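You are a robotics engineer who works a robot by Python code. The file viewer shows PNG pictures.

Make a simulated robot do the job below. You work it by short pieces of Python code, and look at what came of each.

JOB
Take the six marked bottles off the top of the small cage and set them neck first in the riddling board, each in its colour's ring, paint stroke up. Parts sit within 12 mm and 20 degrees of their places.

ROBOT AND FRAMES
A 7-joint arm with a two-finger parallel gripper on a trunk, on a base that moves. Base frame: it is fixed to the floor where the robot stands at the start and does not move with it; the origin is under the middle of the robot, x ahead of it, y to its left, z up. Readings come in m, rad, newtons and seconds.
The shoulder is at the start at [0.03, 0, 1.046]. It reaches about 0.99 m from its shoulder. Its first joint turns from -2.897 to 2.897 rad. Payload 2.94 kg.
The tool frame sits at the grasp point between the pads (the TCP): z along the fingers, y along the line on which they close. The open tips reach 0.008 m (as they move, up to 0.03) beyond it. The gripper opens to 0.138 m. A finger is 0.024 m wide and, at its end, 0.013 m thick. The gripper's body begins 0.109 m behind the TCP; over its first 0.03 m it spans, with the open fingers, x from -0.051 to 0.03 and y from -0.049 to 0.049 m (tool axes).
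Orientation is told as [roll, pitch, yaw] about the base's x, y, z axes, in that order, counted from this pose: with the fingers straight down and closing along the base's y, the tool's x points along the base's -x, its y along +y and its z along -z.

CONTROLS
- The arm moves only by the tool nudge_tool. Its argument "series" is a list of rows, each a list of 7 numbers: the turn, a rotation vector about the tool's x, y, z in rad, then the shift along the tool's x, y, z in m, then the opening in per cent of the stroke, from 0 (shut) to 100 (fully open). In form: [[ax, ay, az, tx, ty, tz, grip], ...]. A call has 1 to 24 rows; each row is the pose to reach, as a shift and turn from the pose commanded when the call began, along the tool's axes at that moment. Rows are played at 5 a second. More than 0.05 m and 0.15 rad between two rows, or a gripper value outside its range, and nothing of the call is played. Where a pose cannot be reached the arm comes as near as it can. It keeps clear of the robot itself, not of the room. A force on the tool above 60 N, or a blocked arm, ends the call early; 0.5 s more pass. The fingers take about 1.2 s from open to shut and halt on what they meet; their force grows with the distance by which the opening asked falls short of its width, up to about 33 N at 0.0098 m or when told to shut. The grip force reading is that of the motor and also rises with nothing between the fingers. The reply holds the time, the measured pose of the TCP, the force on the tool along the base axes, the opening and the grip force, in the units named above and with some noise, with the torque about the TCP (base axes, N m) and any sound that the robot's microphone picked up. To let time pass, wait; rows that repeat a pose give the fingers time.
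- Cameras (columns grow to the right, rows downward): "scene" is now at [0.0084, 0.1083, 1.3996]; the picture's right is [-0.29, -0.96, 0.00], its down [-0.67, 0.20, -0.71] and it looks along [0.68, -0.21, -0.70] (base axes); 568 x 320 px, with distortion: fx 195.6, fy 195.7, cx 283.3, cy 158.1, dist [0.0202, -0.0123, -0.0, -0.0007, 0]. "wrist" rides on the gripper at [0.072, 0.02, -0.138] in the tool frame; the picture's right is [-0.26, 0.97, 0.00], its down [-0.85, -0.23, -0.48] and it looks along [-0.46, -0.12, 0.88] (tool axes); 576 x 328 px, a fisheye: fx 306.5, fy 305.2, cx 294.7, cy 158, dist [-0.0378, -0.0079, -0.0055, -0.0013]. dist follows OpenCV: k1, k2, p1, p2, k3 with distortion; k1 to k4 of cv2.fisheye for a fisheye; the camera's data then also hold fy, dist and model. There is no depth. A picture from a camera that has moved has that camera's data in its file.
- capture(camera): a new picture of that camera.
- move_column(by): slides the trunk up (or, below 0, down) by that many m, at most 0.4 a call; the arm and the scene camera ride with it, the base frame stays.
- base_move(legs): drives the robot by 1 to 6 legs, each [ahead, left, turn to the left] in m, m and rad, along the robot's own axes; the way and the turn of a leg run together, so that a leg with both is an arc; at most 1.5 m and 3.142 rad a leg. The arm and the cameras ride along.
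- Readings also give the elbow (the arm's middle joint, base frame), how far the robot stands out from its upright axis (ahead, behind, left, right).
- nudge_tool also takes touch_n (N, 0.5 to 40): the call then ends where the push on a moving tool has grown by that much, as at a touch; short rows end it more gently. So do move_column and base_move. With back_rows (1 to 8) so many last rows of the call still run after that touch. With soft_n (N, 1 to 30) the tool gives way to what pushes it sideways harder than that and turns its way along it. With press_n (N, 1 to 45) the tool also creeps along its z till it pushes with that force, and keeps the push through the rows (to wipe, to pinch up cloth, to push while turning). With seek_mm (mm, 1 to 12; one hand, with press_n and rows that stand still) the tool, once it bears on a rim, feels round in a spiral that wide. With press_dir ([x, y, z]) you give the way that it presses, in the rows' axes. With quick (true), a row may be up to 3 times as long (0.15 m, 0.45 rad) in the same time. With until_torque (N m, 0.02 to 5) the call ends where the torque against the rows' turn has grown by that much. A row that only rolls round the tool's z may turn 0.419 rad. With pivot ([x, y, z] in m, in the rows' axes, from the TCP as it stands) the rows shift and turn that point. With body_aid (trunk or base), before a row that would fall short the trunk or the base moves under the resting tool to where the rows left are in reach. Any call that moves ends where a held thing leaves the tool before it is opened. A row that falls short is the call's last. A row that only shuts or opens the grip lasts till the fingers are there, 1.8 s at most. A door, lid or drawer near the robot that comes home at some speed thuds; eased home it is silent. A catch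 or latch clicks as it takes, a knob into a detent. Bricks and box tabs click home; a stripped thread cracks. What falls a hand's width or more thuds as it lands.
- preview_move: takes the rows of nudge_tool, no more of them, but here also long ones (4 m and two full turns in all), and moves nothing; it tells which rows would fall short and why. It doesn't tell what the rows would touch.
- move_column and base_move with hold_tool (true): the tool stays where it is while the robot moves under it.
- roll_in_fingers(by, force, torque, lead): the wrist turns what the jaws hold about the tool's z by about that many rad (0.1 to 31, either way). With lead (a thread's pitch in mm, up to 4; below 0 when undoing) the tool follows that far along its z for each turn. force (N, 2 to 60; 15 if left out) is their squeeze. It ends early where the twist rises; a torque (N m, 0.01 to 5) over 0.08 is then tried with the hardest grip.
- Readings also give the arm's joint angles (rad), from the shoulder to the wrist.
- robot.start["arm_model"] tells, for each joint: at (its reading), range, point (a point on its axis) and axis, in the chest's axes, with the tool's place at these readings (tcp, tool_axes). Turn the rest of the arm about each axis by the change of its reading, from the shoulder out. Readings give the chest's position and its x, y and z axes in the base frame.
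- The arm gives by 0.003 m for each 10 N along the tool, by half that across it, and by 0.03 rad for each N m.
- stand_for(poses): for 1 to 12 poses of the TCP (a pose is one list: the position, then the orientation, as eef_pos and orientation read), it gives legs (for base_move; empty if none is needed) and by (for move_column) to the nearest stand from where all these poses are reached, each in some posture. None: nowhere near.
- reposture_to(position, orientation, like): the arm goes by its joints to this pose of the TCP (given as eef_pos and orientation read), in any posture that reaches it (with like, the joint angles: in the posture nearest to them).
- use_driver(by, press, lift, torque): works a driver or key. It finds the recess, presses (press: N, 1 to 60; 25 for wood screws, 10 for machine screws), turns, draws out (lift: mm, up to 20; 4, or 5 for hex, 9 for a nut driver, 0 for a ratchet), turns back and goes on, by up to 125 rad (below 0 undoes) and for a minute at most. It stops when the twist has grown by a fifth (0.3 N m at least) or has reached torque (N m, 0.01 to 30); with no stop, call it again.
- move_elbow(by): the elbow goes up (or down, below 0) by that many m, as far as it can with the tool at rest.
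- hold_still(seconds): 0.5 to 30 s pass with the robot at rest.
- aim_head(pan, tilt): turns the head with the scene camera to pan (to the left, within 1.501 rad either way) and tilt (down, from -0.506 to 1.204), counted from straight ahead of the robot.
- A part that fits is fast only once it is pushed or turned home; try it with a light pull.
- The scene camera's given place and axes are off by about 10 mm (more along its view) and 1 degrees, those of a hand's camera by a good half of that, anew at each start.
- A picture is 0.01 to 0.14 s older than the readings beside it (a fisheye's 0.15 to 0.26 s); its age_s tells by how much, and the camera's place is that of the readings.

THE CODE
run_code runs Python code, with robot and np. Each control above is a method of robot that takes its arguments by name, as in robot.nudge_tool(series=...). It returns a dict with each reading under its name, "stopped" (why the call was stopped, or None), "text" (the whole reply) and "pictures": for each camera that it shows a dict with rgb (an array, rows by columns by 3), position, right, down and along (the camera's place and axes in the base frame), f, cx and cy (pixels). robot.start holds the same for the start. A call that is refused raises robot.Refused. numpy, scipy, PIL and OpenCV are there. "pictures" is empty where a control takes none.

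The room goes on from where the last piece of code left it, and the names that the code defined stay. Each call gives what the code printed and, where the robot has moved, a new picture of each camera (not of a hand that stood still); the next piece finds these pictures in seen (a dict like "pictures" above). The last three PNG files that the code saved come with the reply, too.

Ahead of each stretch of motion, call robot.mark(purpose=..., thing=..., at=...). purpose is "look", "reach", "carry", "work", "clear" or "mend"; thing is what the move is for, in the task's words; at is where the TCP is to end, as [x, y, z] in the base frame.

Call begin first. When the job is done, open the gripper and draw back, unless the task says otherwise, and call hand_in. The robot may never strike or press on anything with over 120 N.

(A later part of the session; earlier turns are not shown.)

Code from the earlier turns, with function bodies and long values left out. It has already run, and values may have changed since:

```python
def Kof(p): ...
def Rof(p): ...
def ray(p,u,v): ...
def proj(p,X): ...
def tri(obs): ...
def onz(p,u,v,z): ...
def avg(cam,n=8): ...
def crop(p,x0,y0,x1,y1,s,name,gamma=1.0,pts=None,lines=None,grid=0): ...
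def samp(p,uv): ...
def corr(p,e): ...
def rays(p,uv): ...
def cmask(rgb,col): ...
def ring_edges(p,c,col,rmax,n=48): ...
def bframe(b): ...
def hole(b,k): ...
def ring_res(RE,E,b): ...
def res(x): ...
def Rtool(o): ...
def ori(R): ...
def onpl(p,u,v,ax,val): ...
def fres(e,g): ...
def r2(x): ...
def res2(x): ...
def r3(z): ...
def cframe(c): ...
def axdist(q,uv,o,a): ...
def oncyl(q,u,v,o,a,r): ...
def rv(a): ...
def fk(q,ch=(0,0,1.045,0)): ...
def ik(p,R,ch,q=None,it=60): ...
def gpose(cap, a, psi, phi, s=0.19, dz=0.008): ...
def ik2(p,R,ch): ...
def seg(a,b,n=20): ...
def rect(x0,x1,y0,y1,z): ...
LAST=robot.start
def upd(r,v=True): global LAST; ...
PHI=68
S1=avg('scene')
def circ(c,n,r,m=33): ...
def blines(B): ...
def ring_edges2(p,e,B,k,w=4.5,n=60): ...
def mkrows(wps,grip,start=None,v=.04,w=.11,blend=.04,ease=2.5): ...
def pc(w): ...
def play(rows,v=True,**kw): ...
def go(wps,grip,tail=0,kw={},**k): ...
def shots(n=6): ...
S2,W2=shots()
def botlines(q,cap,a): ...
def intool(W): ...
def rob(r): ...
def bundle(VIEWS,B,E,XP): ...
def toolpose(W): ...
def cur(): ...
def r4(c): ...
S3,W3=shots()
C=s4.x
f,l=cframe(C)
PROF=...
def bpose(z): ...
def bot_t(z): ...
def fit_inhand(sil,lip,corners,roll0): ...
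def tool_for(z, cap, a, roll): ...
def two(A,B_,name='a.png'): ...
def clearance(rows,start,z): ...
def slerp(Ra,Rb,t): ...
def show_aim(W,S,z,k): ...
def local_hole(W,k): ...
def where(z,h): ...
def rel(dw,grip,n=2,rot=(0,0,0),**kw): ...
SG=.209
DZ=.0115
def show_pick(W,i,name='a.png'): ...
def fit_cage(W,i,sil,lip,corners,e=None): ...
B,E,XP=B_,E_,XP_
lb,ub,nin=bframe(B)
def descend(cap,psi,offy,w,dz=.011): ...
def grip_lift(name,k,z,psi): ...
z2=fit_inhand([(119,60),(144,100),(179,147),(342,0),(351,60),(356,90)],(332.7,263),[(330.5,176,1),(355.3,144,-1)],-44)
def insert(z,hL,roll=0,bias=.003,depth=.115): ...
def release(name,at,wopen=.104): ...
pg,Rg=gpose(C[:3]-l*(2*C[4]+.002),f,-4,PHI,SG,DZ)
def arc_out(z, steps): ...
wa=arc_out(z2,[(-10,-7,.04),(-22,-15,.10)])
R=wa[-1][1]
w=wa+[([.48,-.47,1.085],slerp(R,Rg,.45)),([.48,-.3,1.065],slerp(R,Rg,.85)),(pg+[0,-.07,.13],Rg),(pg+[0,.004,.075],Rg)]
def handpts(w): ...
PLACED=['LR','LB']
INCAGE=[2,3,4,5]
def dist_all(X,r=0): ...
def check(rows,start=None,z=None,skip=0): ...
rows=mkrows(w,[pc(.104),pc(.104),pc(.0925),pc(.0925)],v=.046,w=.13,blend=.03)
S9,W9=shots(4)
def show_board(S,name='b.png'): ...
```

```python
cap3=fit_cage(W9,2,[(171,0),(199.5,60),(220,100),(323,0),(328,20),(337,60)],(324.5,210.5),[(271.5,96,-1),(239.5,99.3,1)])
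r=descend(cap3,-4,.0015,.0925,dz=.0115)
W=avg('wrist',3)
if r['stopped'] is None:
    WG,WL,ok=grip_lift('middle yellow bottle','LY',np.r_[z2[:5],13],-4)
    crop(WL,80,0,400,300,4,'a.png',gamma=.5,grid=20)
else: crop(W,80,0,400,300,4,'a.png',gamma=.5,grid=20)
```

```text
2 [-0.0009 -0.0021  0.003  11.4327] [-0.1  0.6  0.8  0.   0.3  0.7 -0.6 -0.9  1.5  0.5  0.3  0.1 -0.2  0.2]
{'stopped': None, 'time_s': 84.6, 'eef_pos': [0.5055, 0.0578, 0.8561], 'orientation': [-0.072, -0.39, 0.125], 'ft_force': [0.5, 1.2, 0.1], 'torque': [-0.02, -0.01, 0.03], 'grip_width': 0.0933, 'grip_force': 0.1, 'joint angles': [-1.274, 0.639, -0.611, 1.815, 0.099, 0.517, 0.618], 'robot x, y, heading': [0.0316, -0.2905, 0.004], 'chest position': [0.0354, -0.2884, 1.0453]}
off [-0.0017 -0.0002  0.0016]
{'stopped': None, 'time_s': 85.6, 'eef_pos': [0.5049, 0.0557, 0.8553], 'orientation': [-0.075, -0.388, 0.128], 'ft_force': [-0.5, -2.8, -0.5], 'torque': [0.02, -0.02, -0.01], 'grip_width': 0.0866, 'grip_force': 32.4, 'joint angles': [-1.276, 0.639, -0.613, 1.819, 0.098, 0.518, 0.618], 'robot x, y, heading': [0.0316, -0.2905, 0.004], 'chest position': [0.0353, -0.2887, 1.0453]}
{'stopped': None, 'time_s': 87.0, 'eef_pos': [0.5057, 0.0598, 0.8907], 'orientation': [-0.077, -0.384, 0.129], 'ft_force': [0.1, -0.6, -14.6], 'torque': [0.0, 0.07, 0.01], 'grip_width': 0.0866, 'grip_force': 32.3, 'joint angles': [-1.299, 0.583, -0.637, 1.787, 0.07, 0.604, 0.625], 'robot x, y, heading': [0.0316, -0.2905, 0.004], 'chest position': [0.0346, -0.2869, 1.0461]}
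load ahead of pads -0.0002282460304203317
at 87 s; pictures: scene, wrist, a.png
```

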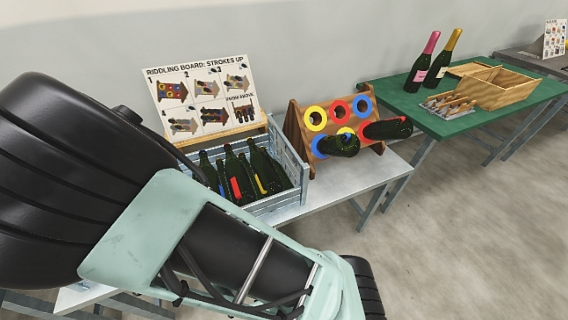

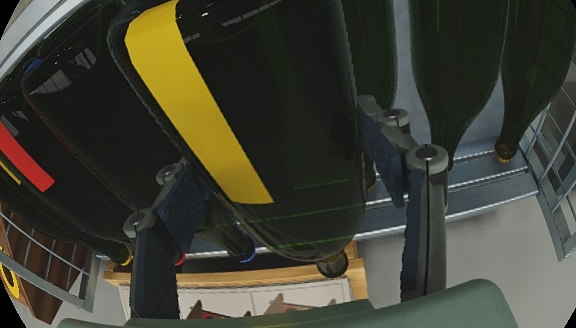

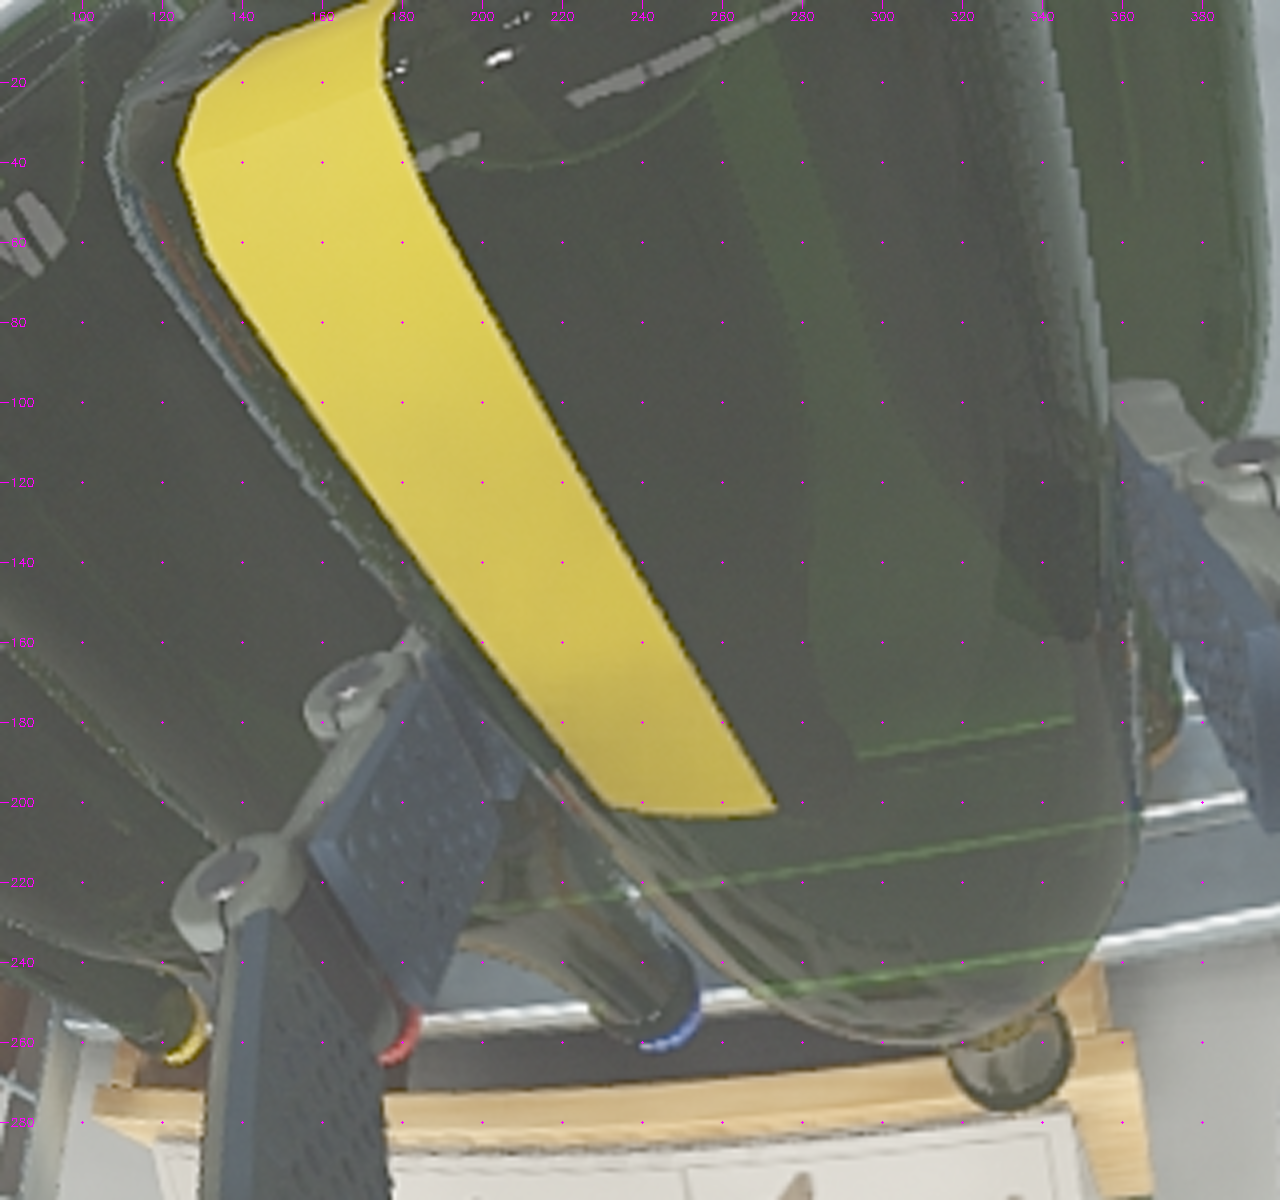

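```python
z3=fit_inhand([(115,62),(141,100),(177,149),(341,0),(351,60),(356,90)],(332,261.3),[(273.7,202,-1),(231,201,1)],15)
INCAGE=[3,4,5]
pp,Rp=tool_for(z3,hole(B,'LY')-nin*.025,nin,0);p,R=cur()
w1=[(p+[-.005,-.005,.10],R),([.48,-.12,1.07],slerp(R,Rp,.1)),([.48,-.42,1.125],slerp(R,Rp,.45)),(pp+ub*.115+lb*.01-nin*.02,slerp(R,Rp,.88)),(pp,Rp)]
rows=mkrows(w1,0,v=.046,w=.13);check(rows,z=z3,skip=2);print(pp,robot.preview_move(series=rows[:24])['text'])
```

```text
phi 67.4 yaw 0.1 roll 16.3  crosses pad centre line at s=0.2087 z=0.0121 y=-0.0008 [ 0.2 -0.8  0.4 -0.1 -0.   0.4  0.2 -0.3 -0.   0.   0.   0.8  0.4 -0.7 -0.4]
23 rows {('hand', 'LR'): (0.0366, 23.0), ('hand', 'LB'): (0.0341, 23.0), ('hand', 3): (0.0411, 2.0), ('bottle', 'LR'): (0.0383, 23.0), ('bottle', 'LB'): (0.0378, 22.25), ('bottle', 3): (0.0455, 2.0), ('bottle', 'board'): (-0.0025, 23.0)}
[ 0.4464 -0.6743  1.004 ] every row is in reach
at 87 s; pictures: scene, wrist
```

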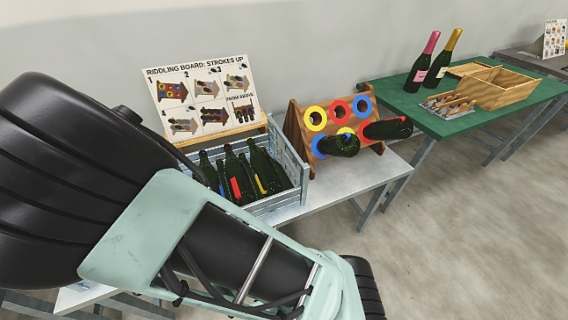

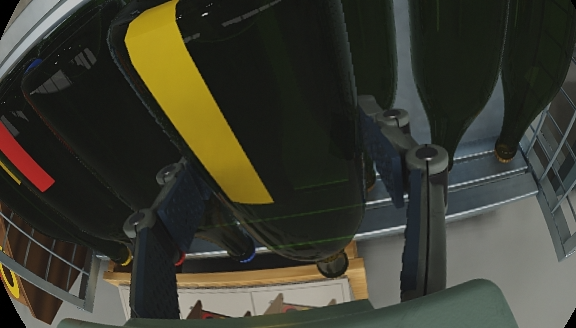

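```python
go(w1,0,v=.046,w=.13,tail=1)
S,W=shots(3);show_aim(W,S,z3,'LY');hL=local_hole(W,'LY');print(LAST['elbow'])
check(mkrows([tool_for(z3,hL+nin*.11,nin,0)],pc(.102)))
```

```text
{'stopped': None, 'time_s': 92.7, 'eef_pos': [0.4488, -0.6734, 1.0056], 'orientation': [-0.231, 0.312, 0.21], 'ft_force': [-0.9, -0.4, -15.2], 'torque': [0.05, -0.04, 0.0], 'grip_width': 0.0866, 'grip_force': 32.1, 'joint angles': [-0.056, 0.742, -1.084, 1.417, 0.272, 1.257, -1.192], 'robot x, y, heading': [0.0316, -0.2905, 0.004], 'chest position': [0.0361, -0.2895, 1.0461]}
cap rel hole (left,up,in) [ 0.0006  0.0032 -0.0246] axis [-0.0017  0.0049  1.    ]
ring offset [0.0012 0.0009] 30 31 0.19
[0.3227, -0.3027, 1.3013]
6 rows {('hand', 'LR'): (0.0193, 2.5), ('hand', 'LB'): (0.0051, 6.0)}
at 93 s; pictures: scene, wrist, a.png, b.png, c.png
```

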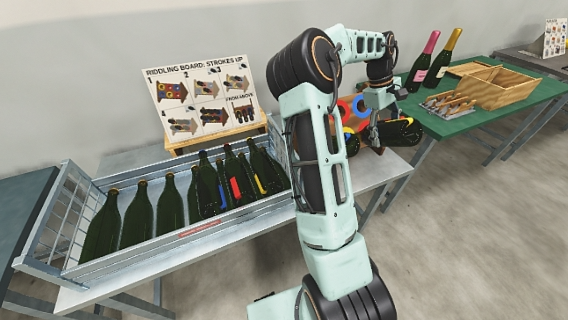

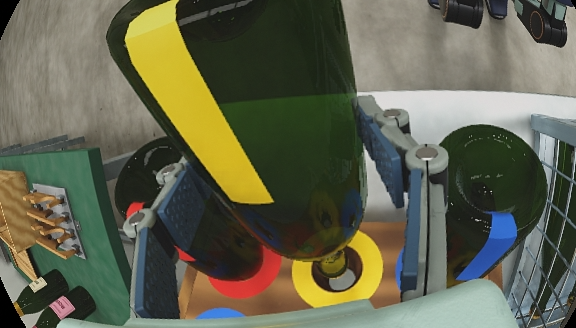

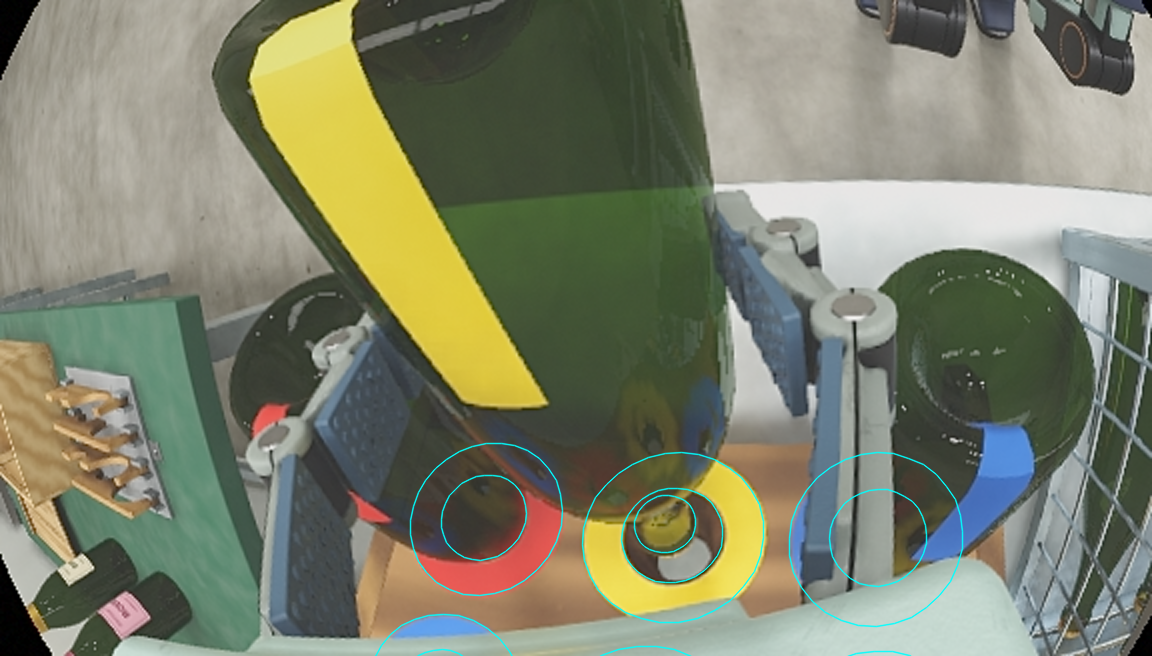

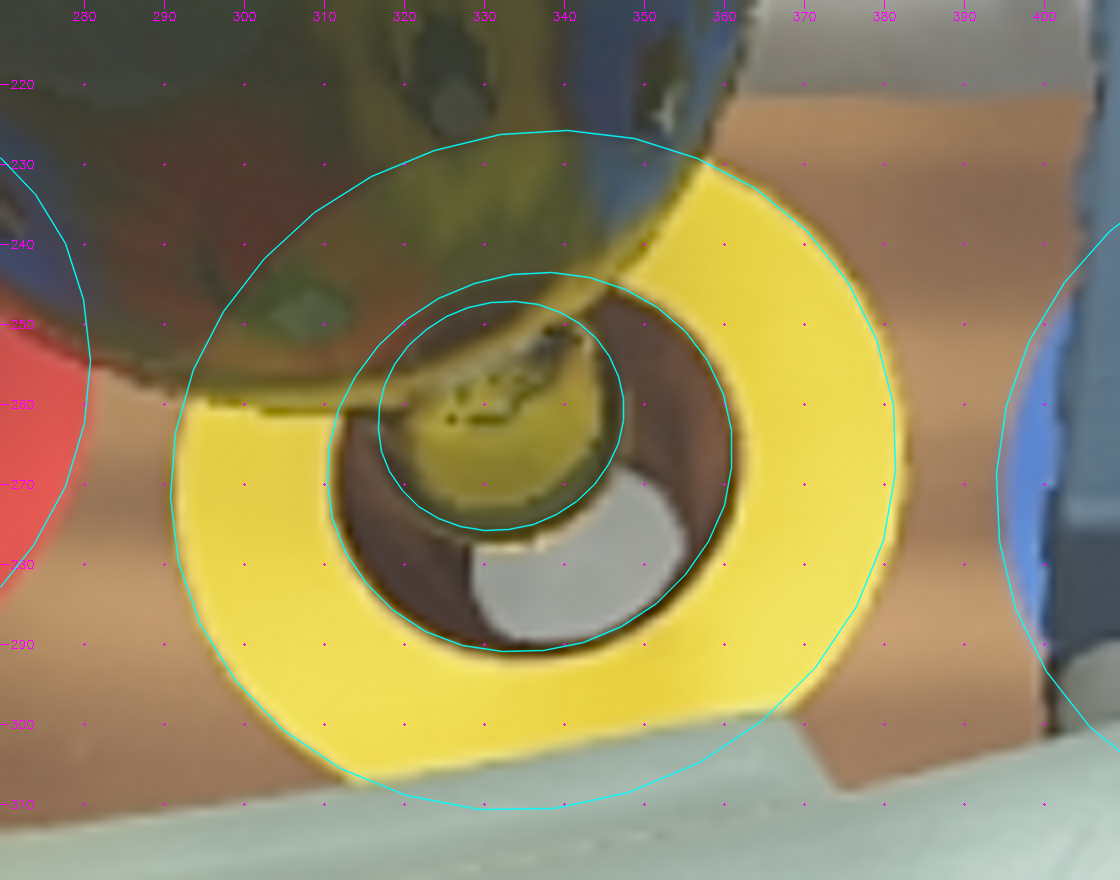

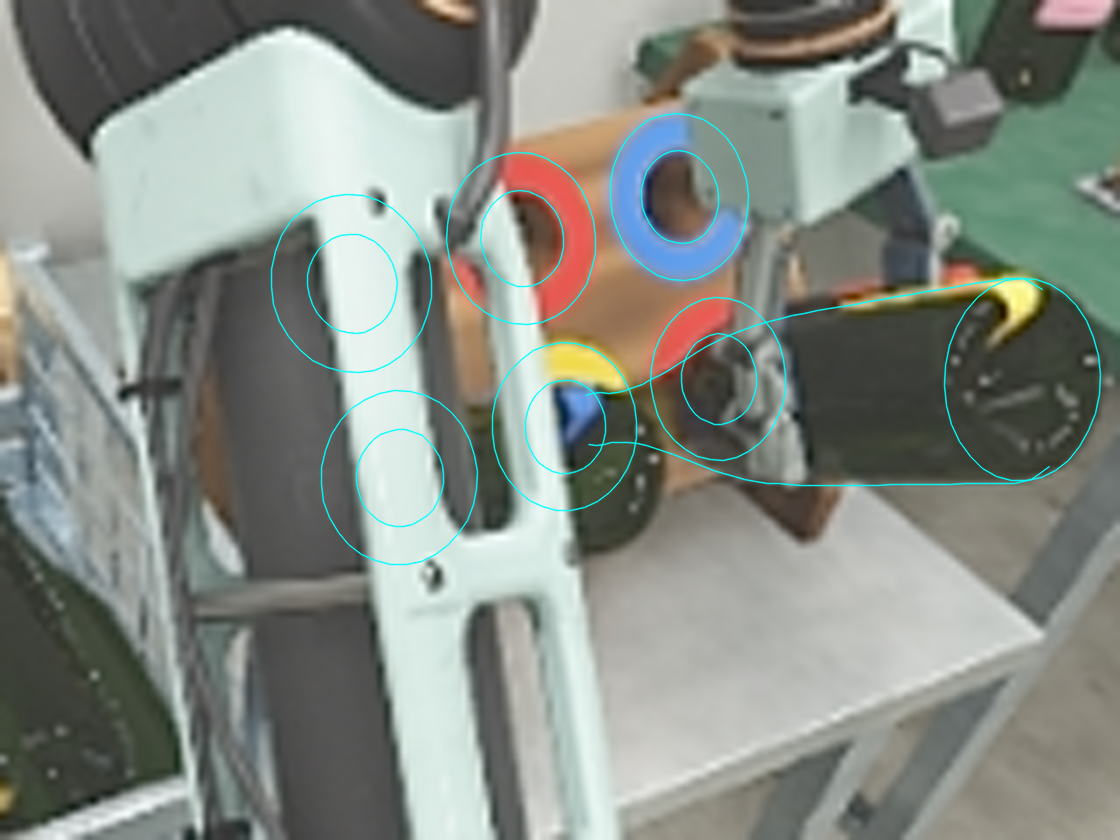

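```python
q=corr(W,E['w']);print('LB roll',[oncyl(q,*u,hole(B,'LB')+nin*.11,nin,.0445) for u in[(491,233),(516,237),(457,278)]])
insert(z3,hL,roll=3,bias=.002)
def seated(z,h):
    p,R=cur();d=(p+R@bot_t(z)[0]-h)@nin;return LAST['stopped'] is not None and .1075<d<.114
p,R=cur()
if seated(z3,hL): release('middle yellow bottle',p-R[:,2]*.1,.098)
S,W=shots(3);crop(W,0,0,576,328,2,'a.png',gamma=.7);show_board(S)
```

```text
LB roll [(-0.3196, 13.9), (-0.3117, -11.3), (-0.2304, 10.6)]
{'stopped': "stopped in row 17: the force on the tool changed by as much as was asked; the commanded pose now lies on the row's line, as far along as the tool got", 'time_s': 99.2, 'eef_pos': [0.5483, -0.6654, 0.9169], 'orientation': [-0.191, 0.321, 0.192], 'ft_force': [-3.5, 0.0, -13.2], 'torque': [-0.04, -0.05, 0.01], 'grip_width': 0.0866, 'grip_force': 31.7, 'joint angles': [0.082, 1.033, -0.946, 1.061, 0.412, 1.37, -1.037], 'robot x, y, heading': [0.0317, -0.2905, 0.004], 'chest position': [0.036, -0.2893, 1.0462]}
cap [-0.0038 -0.0043  0.107 ] axis [-0.0034 -0.0049  1.    ] F [  0.4 -12.4   5.8] T [-0.0457 -0.0212 -0.0408]
at 99 s; pictures: scene, wrist, a.png, b.png
```

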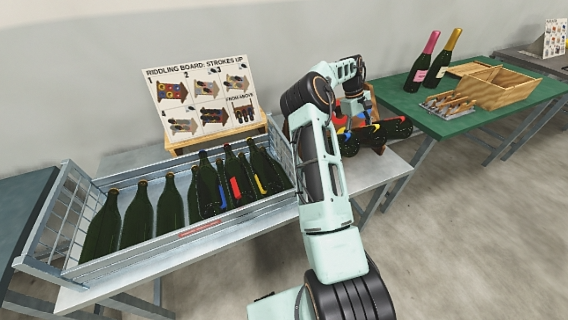

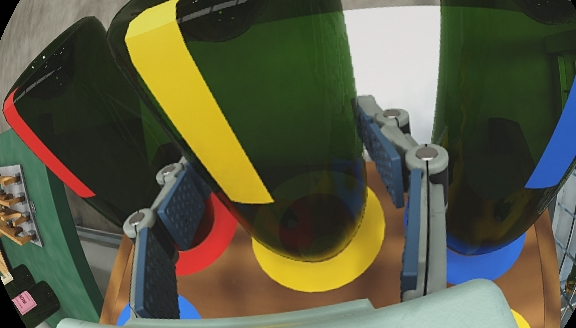

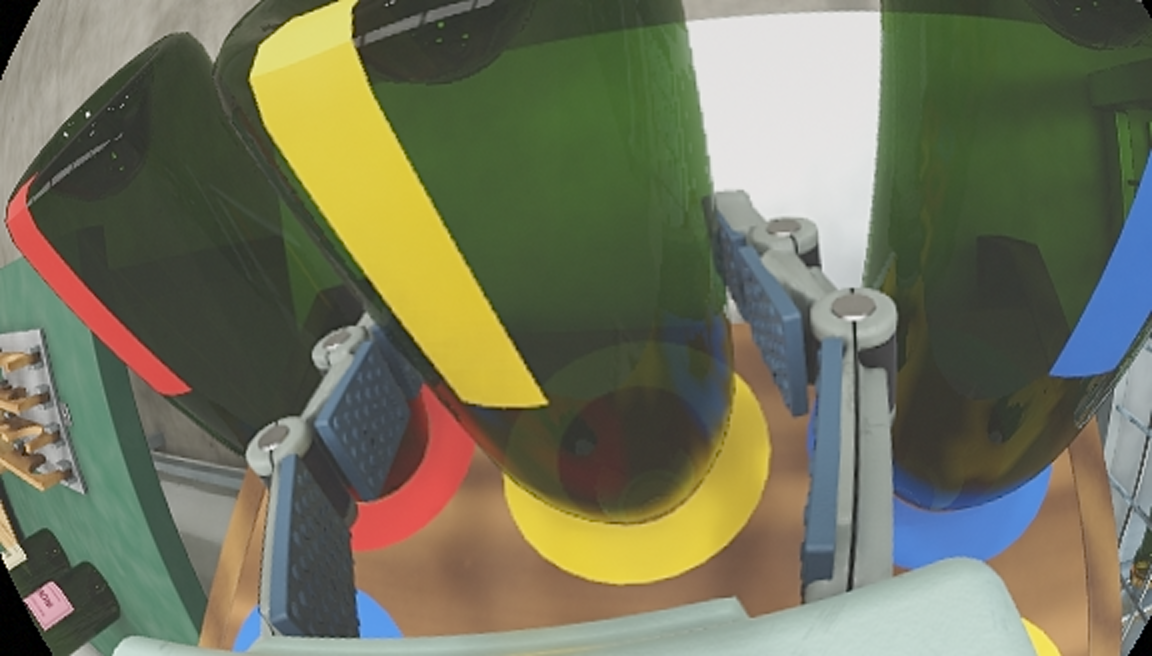

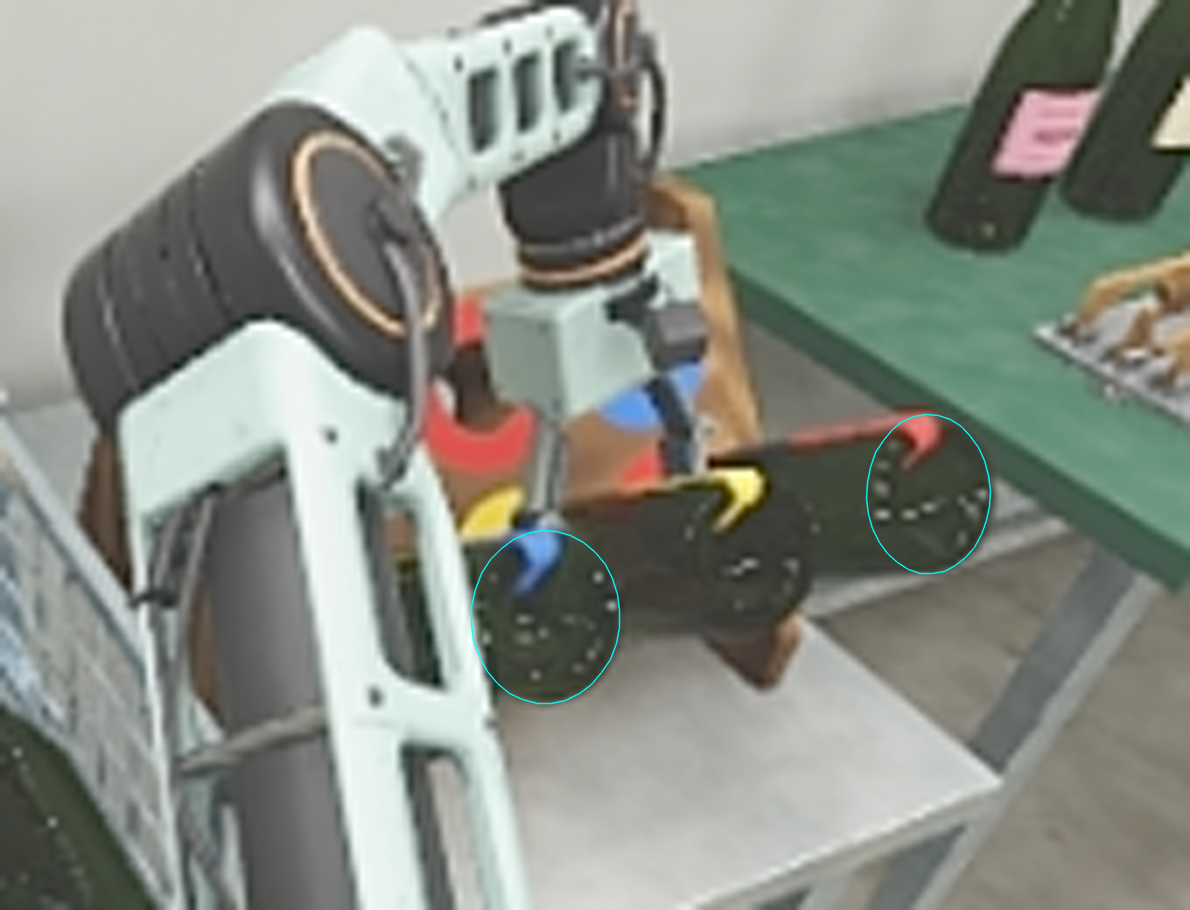

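```python
release('middle yellow bottle',p-R[:,2]*.1,.098)
PLACED.append('LY')
def handpts(w):
    tip=np.interp(w,[.087,.095,.106,.138],[.0245,.0225,.02,.008]);P=[]
    for s in(1,-1):
        for x in(-.012,.012):
            for dz,th in[(0,.012),(.012,.013),(.024,.013),(.037,.0185),(.056,.014),(.076,.019)]:P+=[(x,s*w/2,tip-dz),(x,s*(w/2+th),tip-dz)]
            for t in(.3,.6,1):P.append((x,s*((w/2+.019)*(1-t)+.049*t),(tip-.076)*(1-t)-.109*t))
    for zz in(-.109,-.14,-.17):
        for x in np.linspace(-.051,.03,3):
            for y in np.linspace(-.05,.05,3):P.append((x,y,zz))
    for x in(.055,.095):
        for y in(0,.045):
            for zz in(-.125,-.17):P.append((x,y,zz))
    for zz,r in((-.19,.034),(-.215,.034),(-.24,.04),(-.272,.048),(-.305,.04)):
        for t in np.linspace(0,6.28,13):P.append((r*np.cos(t),r*np.sin(t),zz))
    return np.array(P)
for nm,S_,W_,box in(('a.png',S,W,(310,45,390,145)),('b.png',S3,W3,(0,135,100,235))):
    p_,R_=toolpose(W_);crop(corr(S_,E['s']),*box,10,nm,gamma=.7,pts=p_+handpts(.087)@R_.T)
for ch in[(.09,-.53,1.045,0),(.09,-.53,1.10,0),(.10,-.56,1.045,0)]:
    print(ch)
    for i,k,ps,pl in[(5,'UY',3,72),(3,'UB',-4,-65),(4,'UR',-6,18)]:
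        cap=C[:3]-l*i*C[4];o=[]
        for cp,a,psi,dz in[(cap,f,ps,.012),(hole(B,k)-nin*.03,nin,pl,.012),(hole(B,k)+nin*.11,nin,pl,.012),(hole(B,k)+nin*.09,nin,pl,.09)]:
            q,e=ik2(*gpose(cp,a,psi,68,SG,dz),ch);o.append('%5.2f %5.2f %5.2f %5.2f e%.3f'%(q[1],q[3],q[4],q[5],e))
        print(i,k,' | '.join(o))
```

```text
{'stopped': None, 'time_s': 100.8, 'eef_pos': [0.5499, -0.6651, 0.9156], 'orientation': [-0.196, 0.318, 0.193], 'ft_force': [1.1, -0.3, 0.0], 'torque': [-0.02, 0.03, 0.03], 'grip_width': 0.0976, 'grip_force': 0.0, 'joint angles': [0.086, 1.04, -0.942, 1.052, 0.412, 1.368, -1.031], 'robot x, y, heading': [0.0316, -0.2905, 0.004], 'chest position': [0.0335, -0.2894, 1.0467]}
(0.09, -0.53, 1.045, 0)
5 UY  0.38  2.12 -0.53  0.33 e0.000 |  0.33  1.78  0.85  1.76 e0.000 |  0.66  1.53  0.92  1.63 e0.000 |  0.66  1.37  0.86  1.81 e0.000
3 UB  0.74  1.47 -0.49  0.81 e0.000 |  0.08  2.04 -1.15  1.11 e0.000 |  0.47  1.79 -1.20  1.09 e0.000 |  0.33  1.81 -1.10  1.24 e0.000
4 UR  0.57  1.78 -0.58  0.67 e0.000 |  0.43  1.26  0.12  1.85 e0.000 |  0.77  0.94  0.15  1.81 e0.000 |  0.94  0.38  0.17  2.20 e0.000
(0.09, -0.53, 1.1, 0)
5 UY  0.51  2.14 -0.86  0.22 e0.000 |  0.41  1.84  0.83  1.67 e0.000 |  0.75  1.55  0.91  1.56 e0.000 |  0.73  1.42  0.84  1.73 e0.000
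3 UB  0.83  1.49 -0.54  0.72 e0.000 |  0.16  2.12 -1.23  1.06 e0.000 |  0.56  1.83 -1.26  1.05 e0.000 |  0.41  1.87 -1.14  1.18 e0.000
4 UR  0.68  1.80 -0.67  0.58 e0.000 |  0.44  1.39  0.11  1.70 e0.000 |  0.80  1.05  0.14  1.68 e0.000 |  0.85  0.72  0.14  1.96 e0.000
(0.1, -0.56, 1.045, 0)
5 UY  0.40  2.08 -0.55  0.37 e0.000 |  0.27  1.87  0.87  1.72 e0.000 |  0.61  1.62  0.94  1.58 e0.000 |  0.59  1.49  0.87  1.75 e0.000
3 UB  0.79  1.37 -0.47  0.87 e0.000 |  0.05  2.08 -1.13  1.17 e0.000 |  0.44  1.83 -1.17  1.13 e0.000 |  0.32  1.84 -1.07  1.28 e0.000
4 UR  0.61  1.71 -0.56  0.72 e0.000 |  0.36  1.35  0.13  1.82 e0.000 |  0.70  1.07  0.16  1.75 e0.000 |  0.79  0.67  0.17  2.06 e0.000
at 101 s; pictures: scene, wrist, a.png, b.png
```

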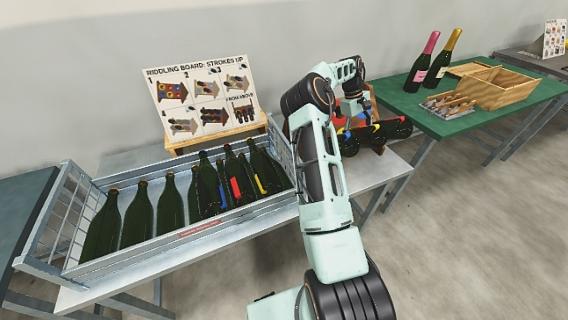

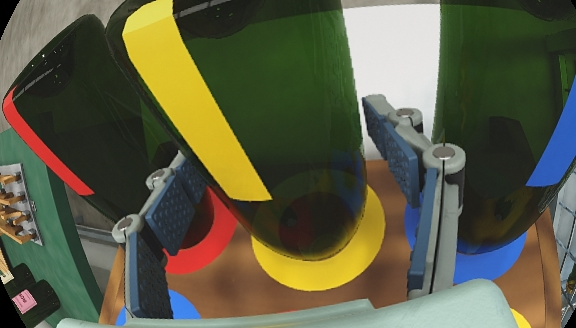

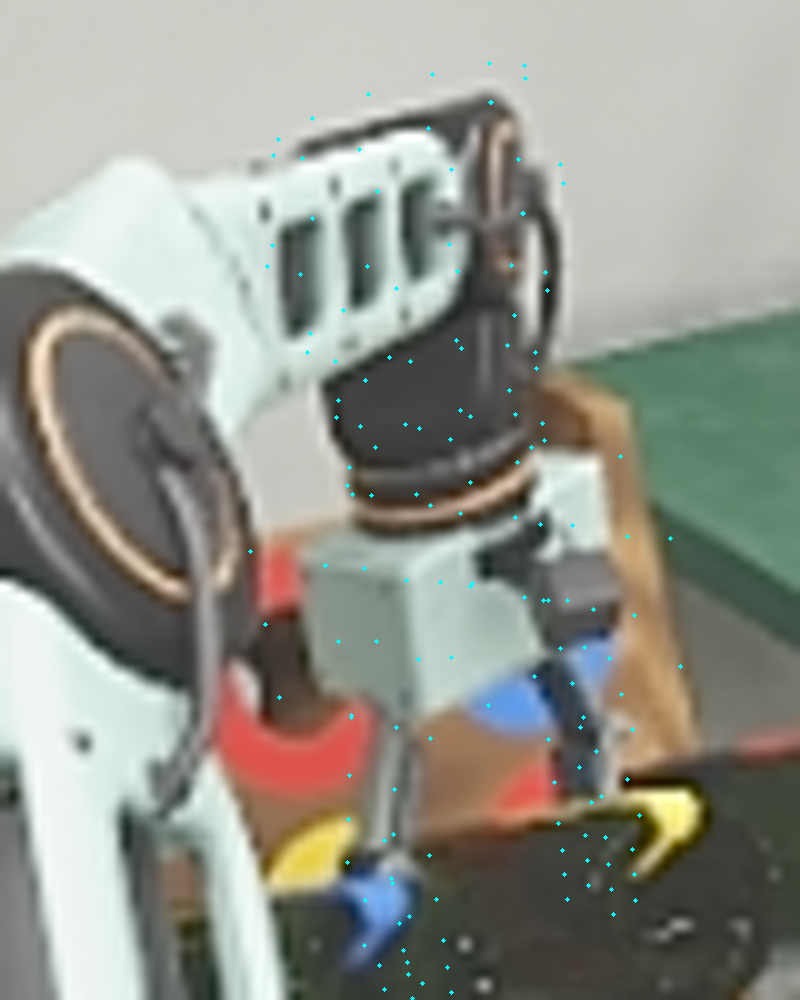

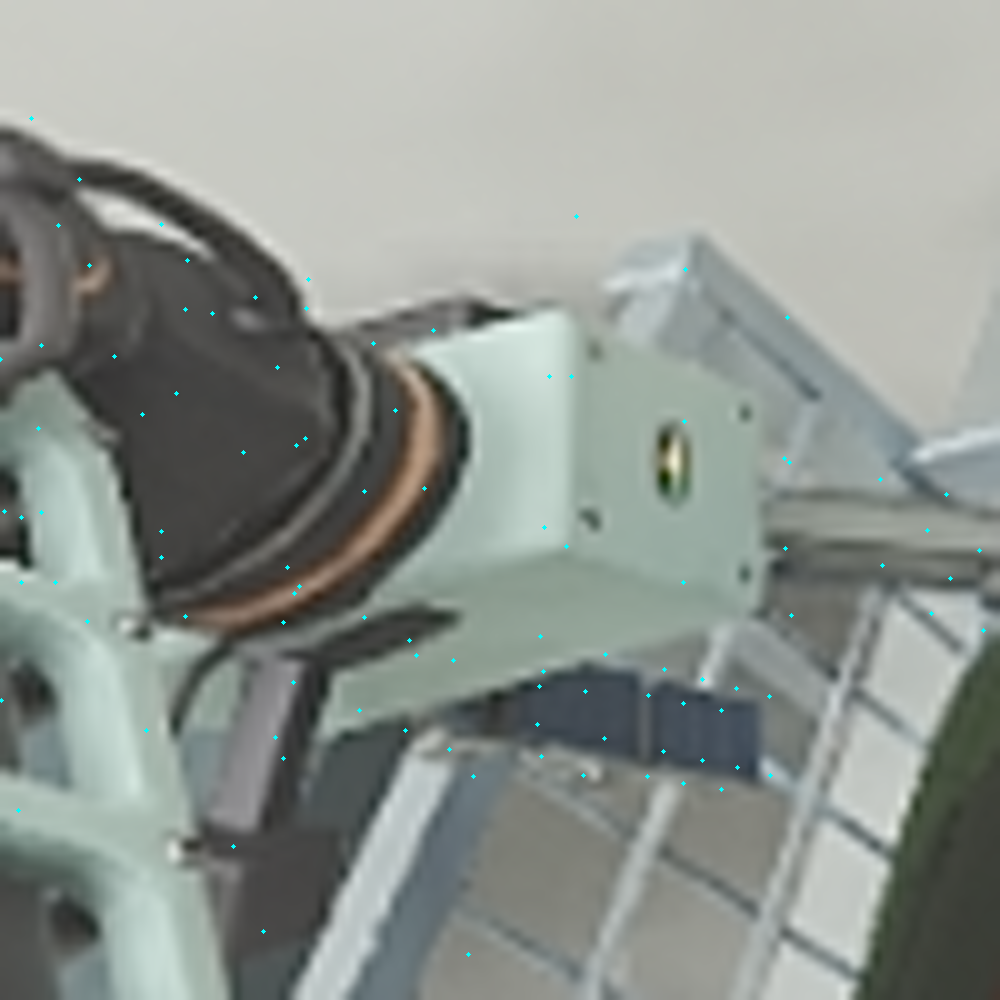

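```python
p,R=cur();pg,Rg=gpose(C[:3]-l*(5*C[4]+.002),f,3,PHI,SG,DZ)
w=[(p-R[:,2]*.11,R),([.545,-.52,1.075],slerp(R,Rg,.45)),(pg+[0,-.07,.17],slerp(R,Rg,.92)),(pg+[0,-.004,.075],Rg)]
g=[pc(.098),pc(.098),pc(.092),pc(.092)]
rows=mkrows(w,g,v=.042,w=.13,blend=.03);check(rows);check(rows,skip=4);print(robot.preview_move(series=rows)['text'])
```

```text
16 rows {('hand', 'LR'): (0.0185, 0.0), ('hand', 'LB'): (0.0096, 1.0), ('hand', 'LY'): (0.0046, 0.5), ('hand', 4): (0.0358, 16.0), ('hand', 5): (0.0313, 16.0), ('hand', 'wall'): (0.003, 13.5)}
16 rows {('hand', 'LB'): (0.0334, 4.25), ('hand', 4): (0.0358, 16.0), ('hand', 5): (0.0313, 16.0), ('hand', 'wall'): (0.003, 13.5)}
every row is in reach
at 101 s; pictures: scene, wrist
```

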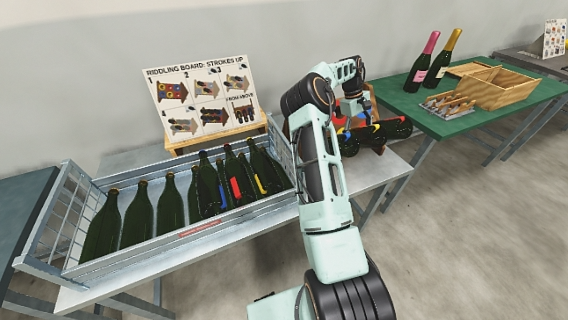

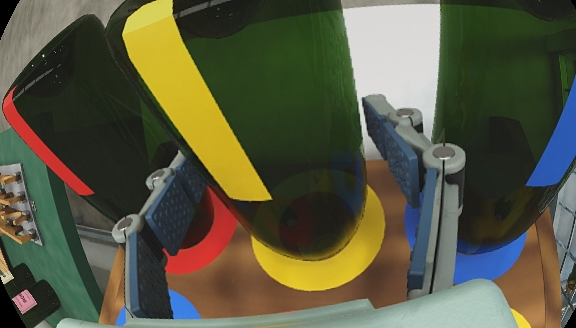

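```python
def cw(a,b,z): X=C[:3]+f*a+l*b;X[2]=z;return X
L=[np.r_[seg(cw(-.34,-.618,.947),cw(.04,-.618,.947)),seg(cw(.04,-.646,.947),cw(-.34,-.646,.947)),[cw(-.34,-.618,.947)]]]
crop(corr(W2,E['w']),180,0,420,260,4,'a.png',gamma=.7,lines=L);crop(corr(S1,E['s']),240,95,340,215,8,'b.png',gamma=.7,lines=L)
w=[(p-R[:,2]*.11,R),([.545,-.52,1.075],slerp(R,Rg,.45)),(pg+[0,-.005,.195],slerp(R,Rg,.95)),(pg+[0,-.003,.075],Rg)]
rows=mkrows(w,g,v=.042,w=.13,blend=.03);check(rows,skip=4);check(mkrows([(pg,Rg)],pc(.092),start=w[-1]))
```

```text
17 rows {('hand', 'LB'): (0.0339, 4.25), ('hand', 4): (0.0352, 17.0), ('hand', 5): (0.0308, 17.0), ('hand', 'wall'): (0.026, 16.75)}
4 rows {('hand', 'LR'): (0.0127, 4.0), ('hand', 'LB'): (0.0124, 1.5), ('hand', 'LY'): (-0.0208, 4.0)}
at 101 s; pictures: a.png, b.png
```

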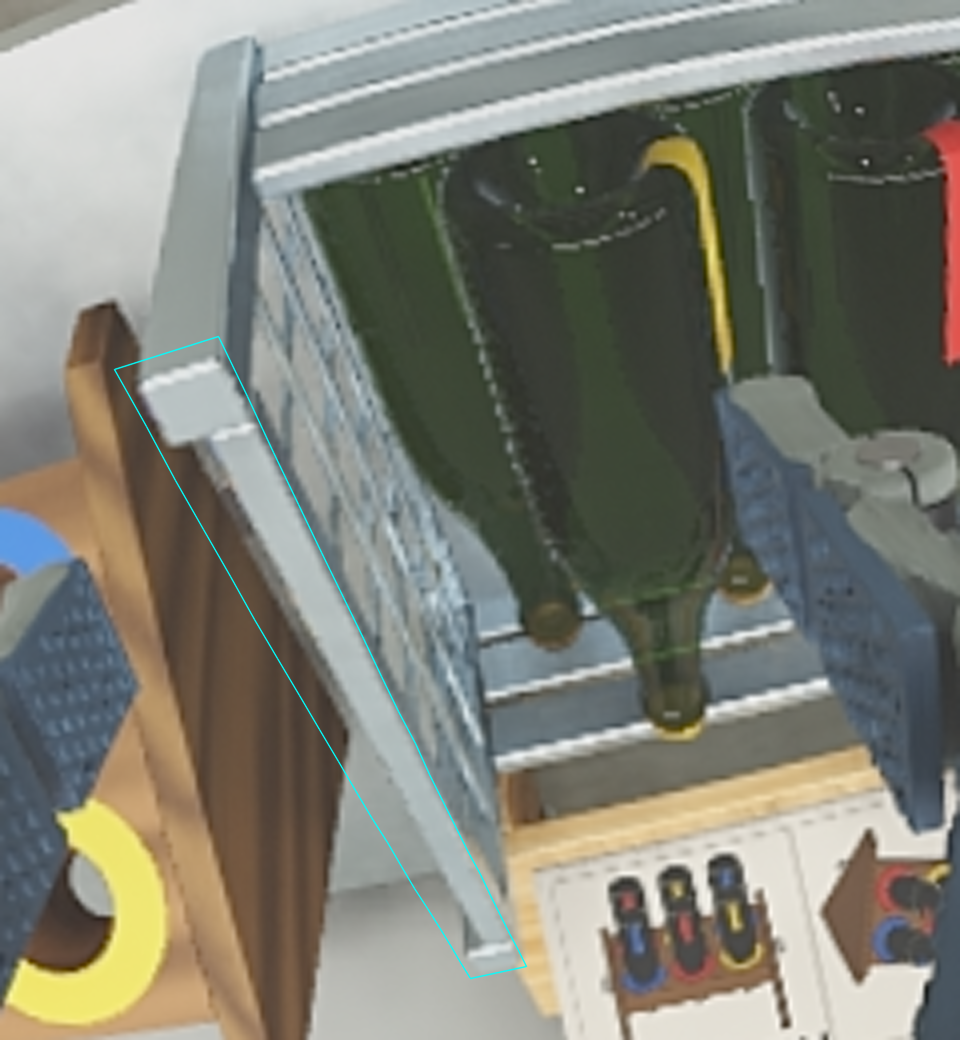

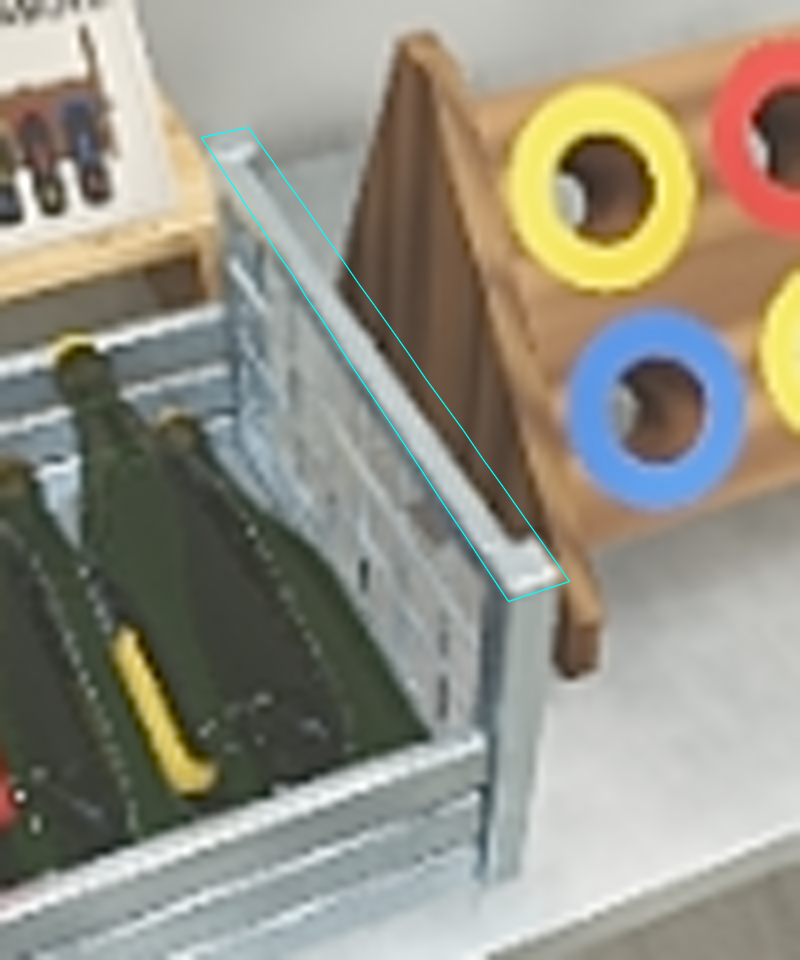

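```python
check(mkrows([(pg,Rg)],pc(.092),start=w[-1]),start=w[-1])
robot.mark(purpose='reach',thing='right yellow bottle',at=pg.round(3).tolist())
go(w,g,v=.042,w=.13,blend=.03,tail=2)
S9,W9=shots(4);print(LAST['elbow'])
show_pick(W9,5);show_board(S9)
```

```text
4 rows {('hand', 4): (0.0011, 4.0), ('hand', 5): (0.0019, 2.75), ('hand', 'wall'): (0.025, 1.75)}
{'stopped': None, 'time_s': 104.7, 'eef_pos': [0.5338, -0.2608, 0.9313], 'orientation': [0.055, -0.381, 0.08], 'ft_force': [-0.2, -0.1, 0.3], 'torque': [0.01, -0.02, -0.02], 'grip_width': 0.0919, 'grip_force': 0.1, 'joint angles': [-0.855, 0.246, -0.934, 2.164, 0.611, 0.525, -0.602], 'robot x, y, heading': [0.0316, -0.2905, 0.004], 'chest position': [0.0333, -0.2893, 1.0464]}
[0.1583, -0.2239, 1.3879]
at 105 s; pictures: scene, wrist, a.png, b.png
```

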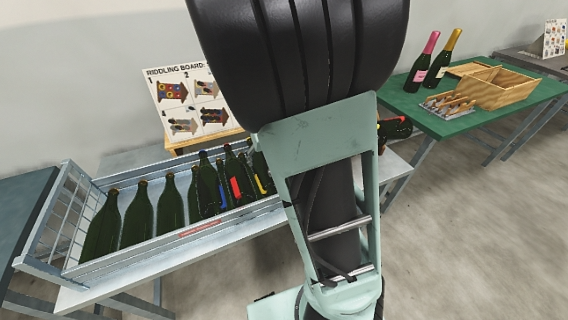

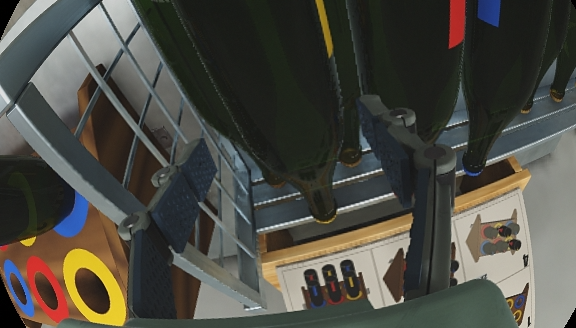

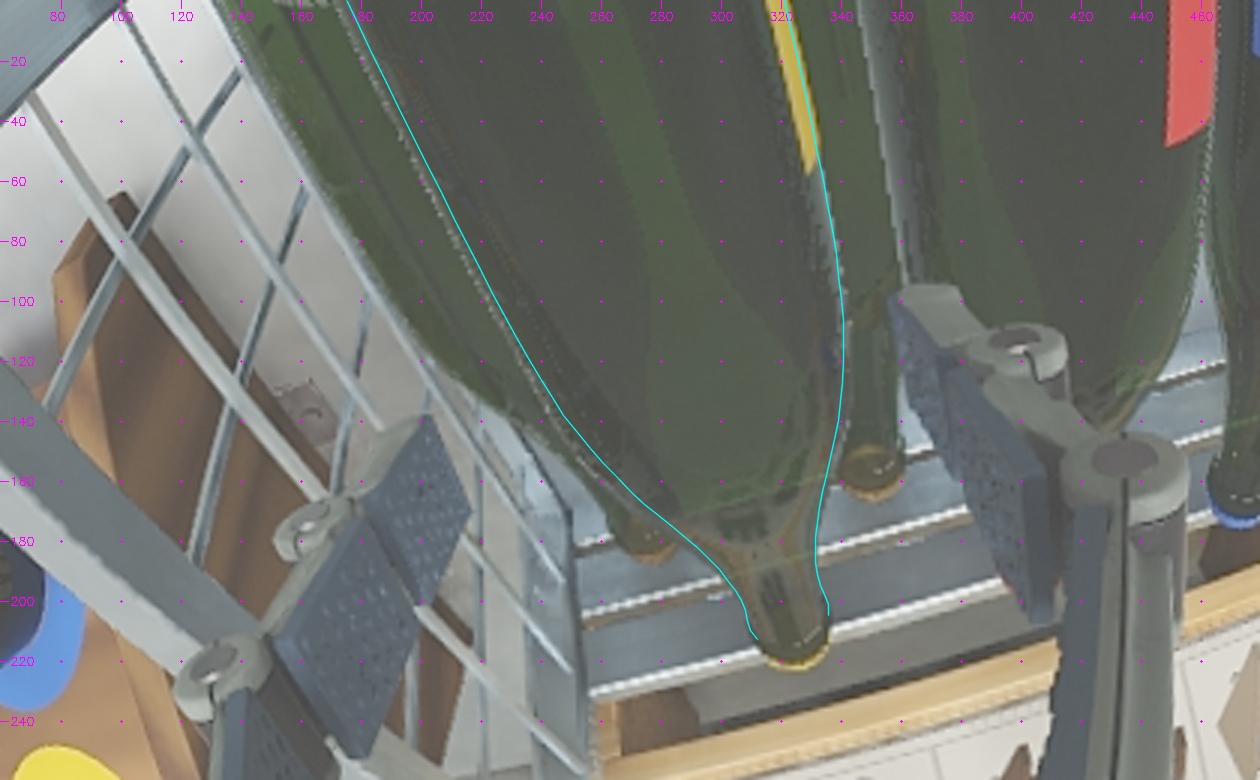

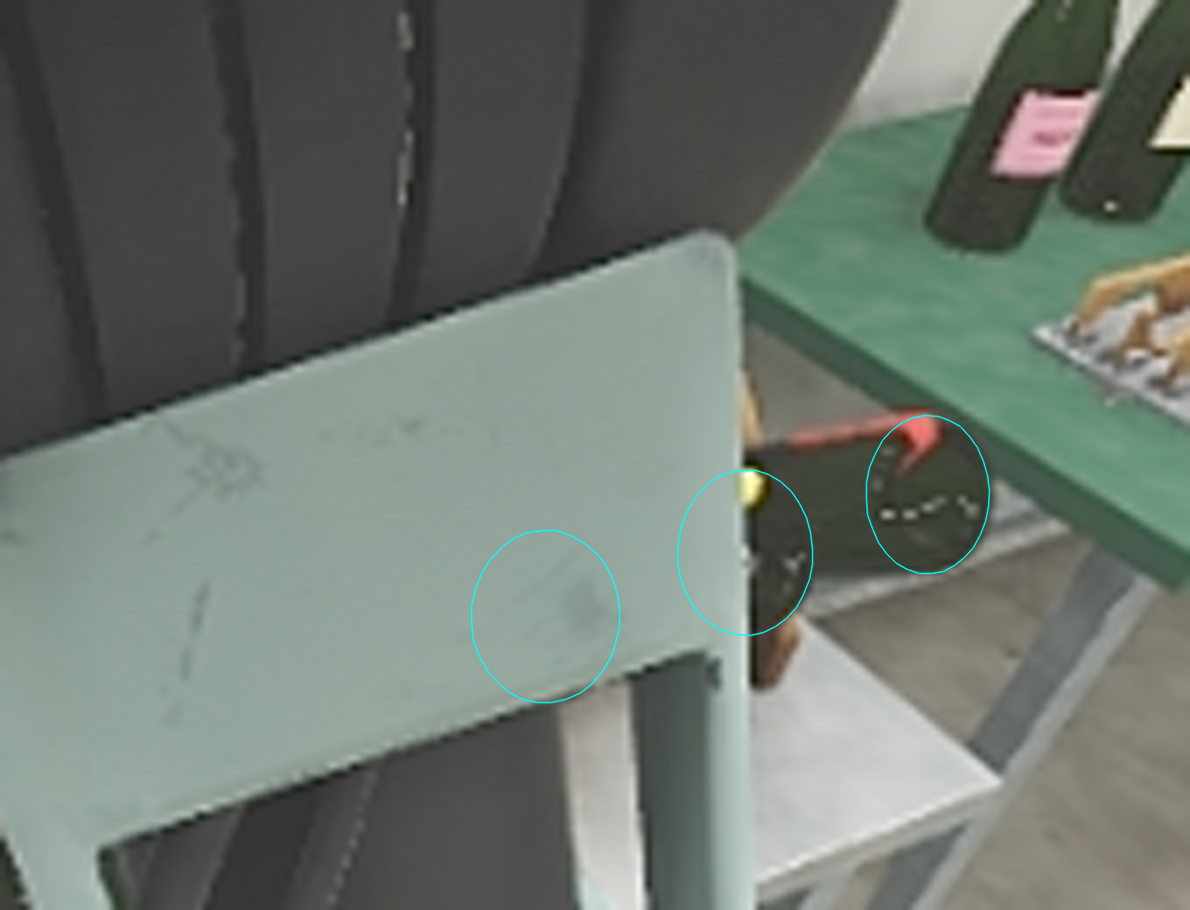

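```python
cap6=fit_cage(W9,5,[(170,0),(199.5,60),(220,100),(323,0),(335,60),(342,100)],(324,208.5),[(328.5,58,1)])
fit_cage(W9,4,[(345,0),(354,55),(359,88),(464,45),(461,80)],(402,195),[(448,48.5,1),(463.5,40,-1)])
r=descend(cap6,3,-.0004,.092,dz=.012)
W=avg('wrist',3)
if r['stopped'] is None:
    WG,WL,ok=grip_lift('right yellow bottle','UY',np.r_[z2[:5],-73],3)
    crop(WL,80,0,400,300,4,'a.png',gamma=.5,grid=20)
else: crop(W,80,0,400,300,4,'a.png',gamma=.5,grid=20)
```

```text
5 [ -0.0011  -0.0009   0.0024 -70.3135] [ 0.1  0.3  0.5  0.6  0.   0.4 -0.9 -0.8  1.2 -0.1  0.3  0.2]
4 [ -0.0003  -0.0013   0.0037 -25.895 ] [-0.7 -0.5  0.2 -0.2  0.7  0.7 -5.2  1.9  0.   0.4  1.6  0.3 -0.1]
{'stopped': None, 'time_s': 108.3, 'eef_pos': [0.5352, -0.2557, 0.8572], 'orientation': [0.058, -0.383, 0.068], 'ft_force': [1.0, -2.5, 1.3], 'torque': [0.07, 0.06, -0.04], 'grip_width': 0.0919, 'grip_force': 0.0, 'joint angles': [-0.62, 0.387, -0.67, 2.225, 0.986, 0.374, -0.939], 'robot x, y, heading': [0.0316, -0.2905, 0.004], 'chest position': [0.0334, -0.2895, 1.0467]}
off [-0.0008 -0.0008  0.0005]
{'stopped': None, 'time_s': 109.3, 'eef_pos': [0.5349, -0.256, 0.8568], 'orientation': [0.058, -0.383, 0.068], 'ft_force': [-0.2, -3.1, 1.3], 'torque': [0.0, 0.16, -0.01], 'grip_width': 0.0868, 'grip_force': 32.2, 'joint angles': [-0.616, 0.387, -0.668, 2.225, 0.988, 0.372, -0.941], 'robot x, y, heading': [0.0316, -0.2905, 0.004], 'chest position': [0.0334, -0.2895, 1.0467]}
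{'stopped': None, 'time_s': 110.6, 'eef_pos': [0.5356, -0.2574, 0.8916], 'orientation': [0.058, -0.375, 0.068], 'ft_force': [0.2, 0.7, -15.6], 'torque': [-0.01, 0.11, -0.02], 'grip_width': 0.0868, 'grip_force': 32.4, 'joint angles': [-0.737, 0.325, -0.805, 2.199, 0.792, 0.449, -0.754], 'robot x, y, heading': [0.0316, -0.2905, 0.004], 'chest position': [0.0343, -0.2883, 1.0469]}
load ahead of pads 0.00242159546722979
at 111 s; pictures: scene, wrist, a.png
```

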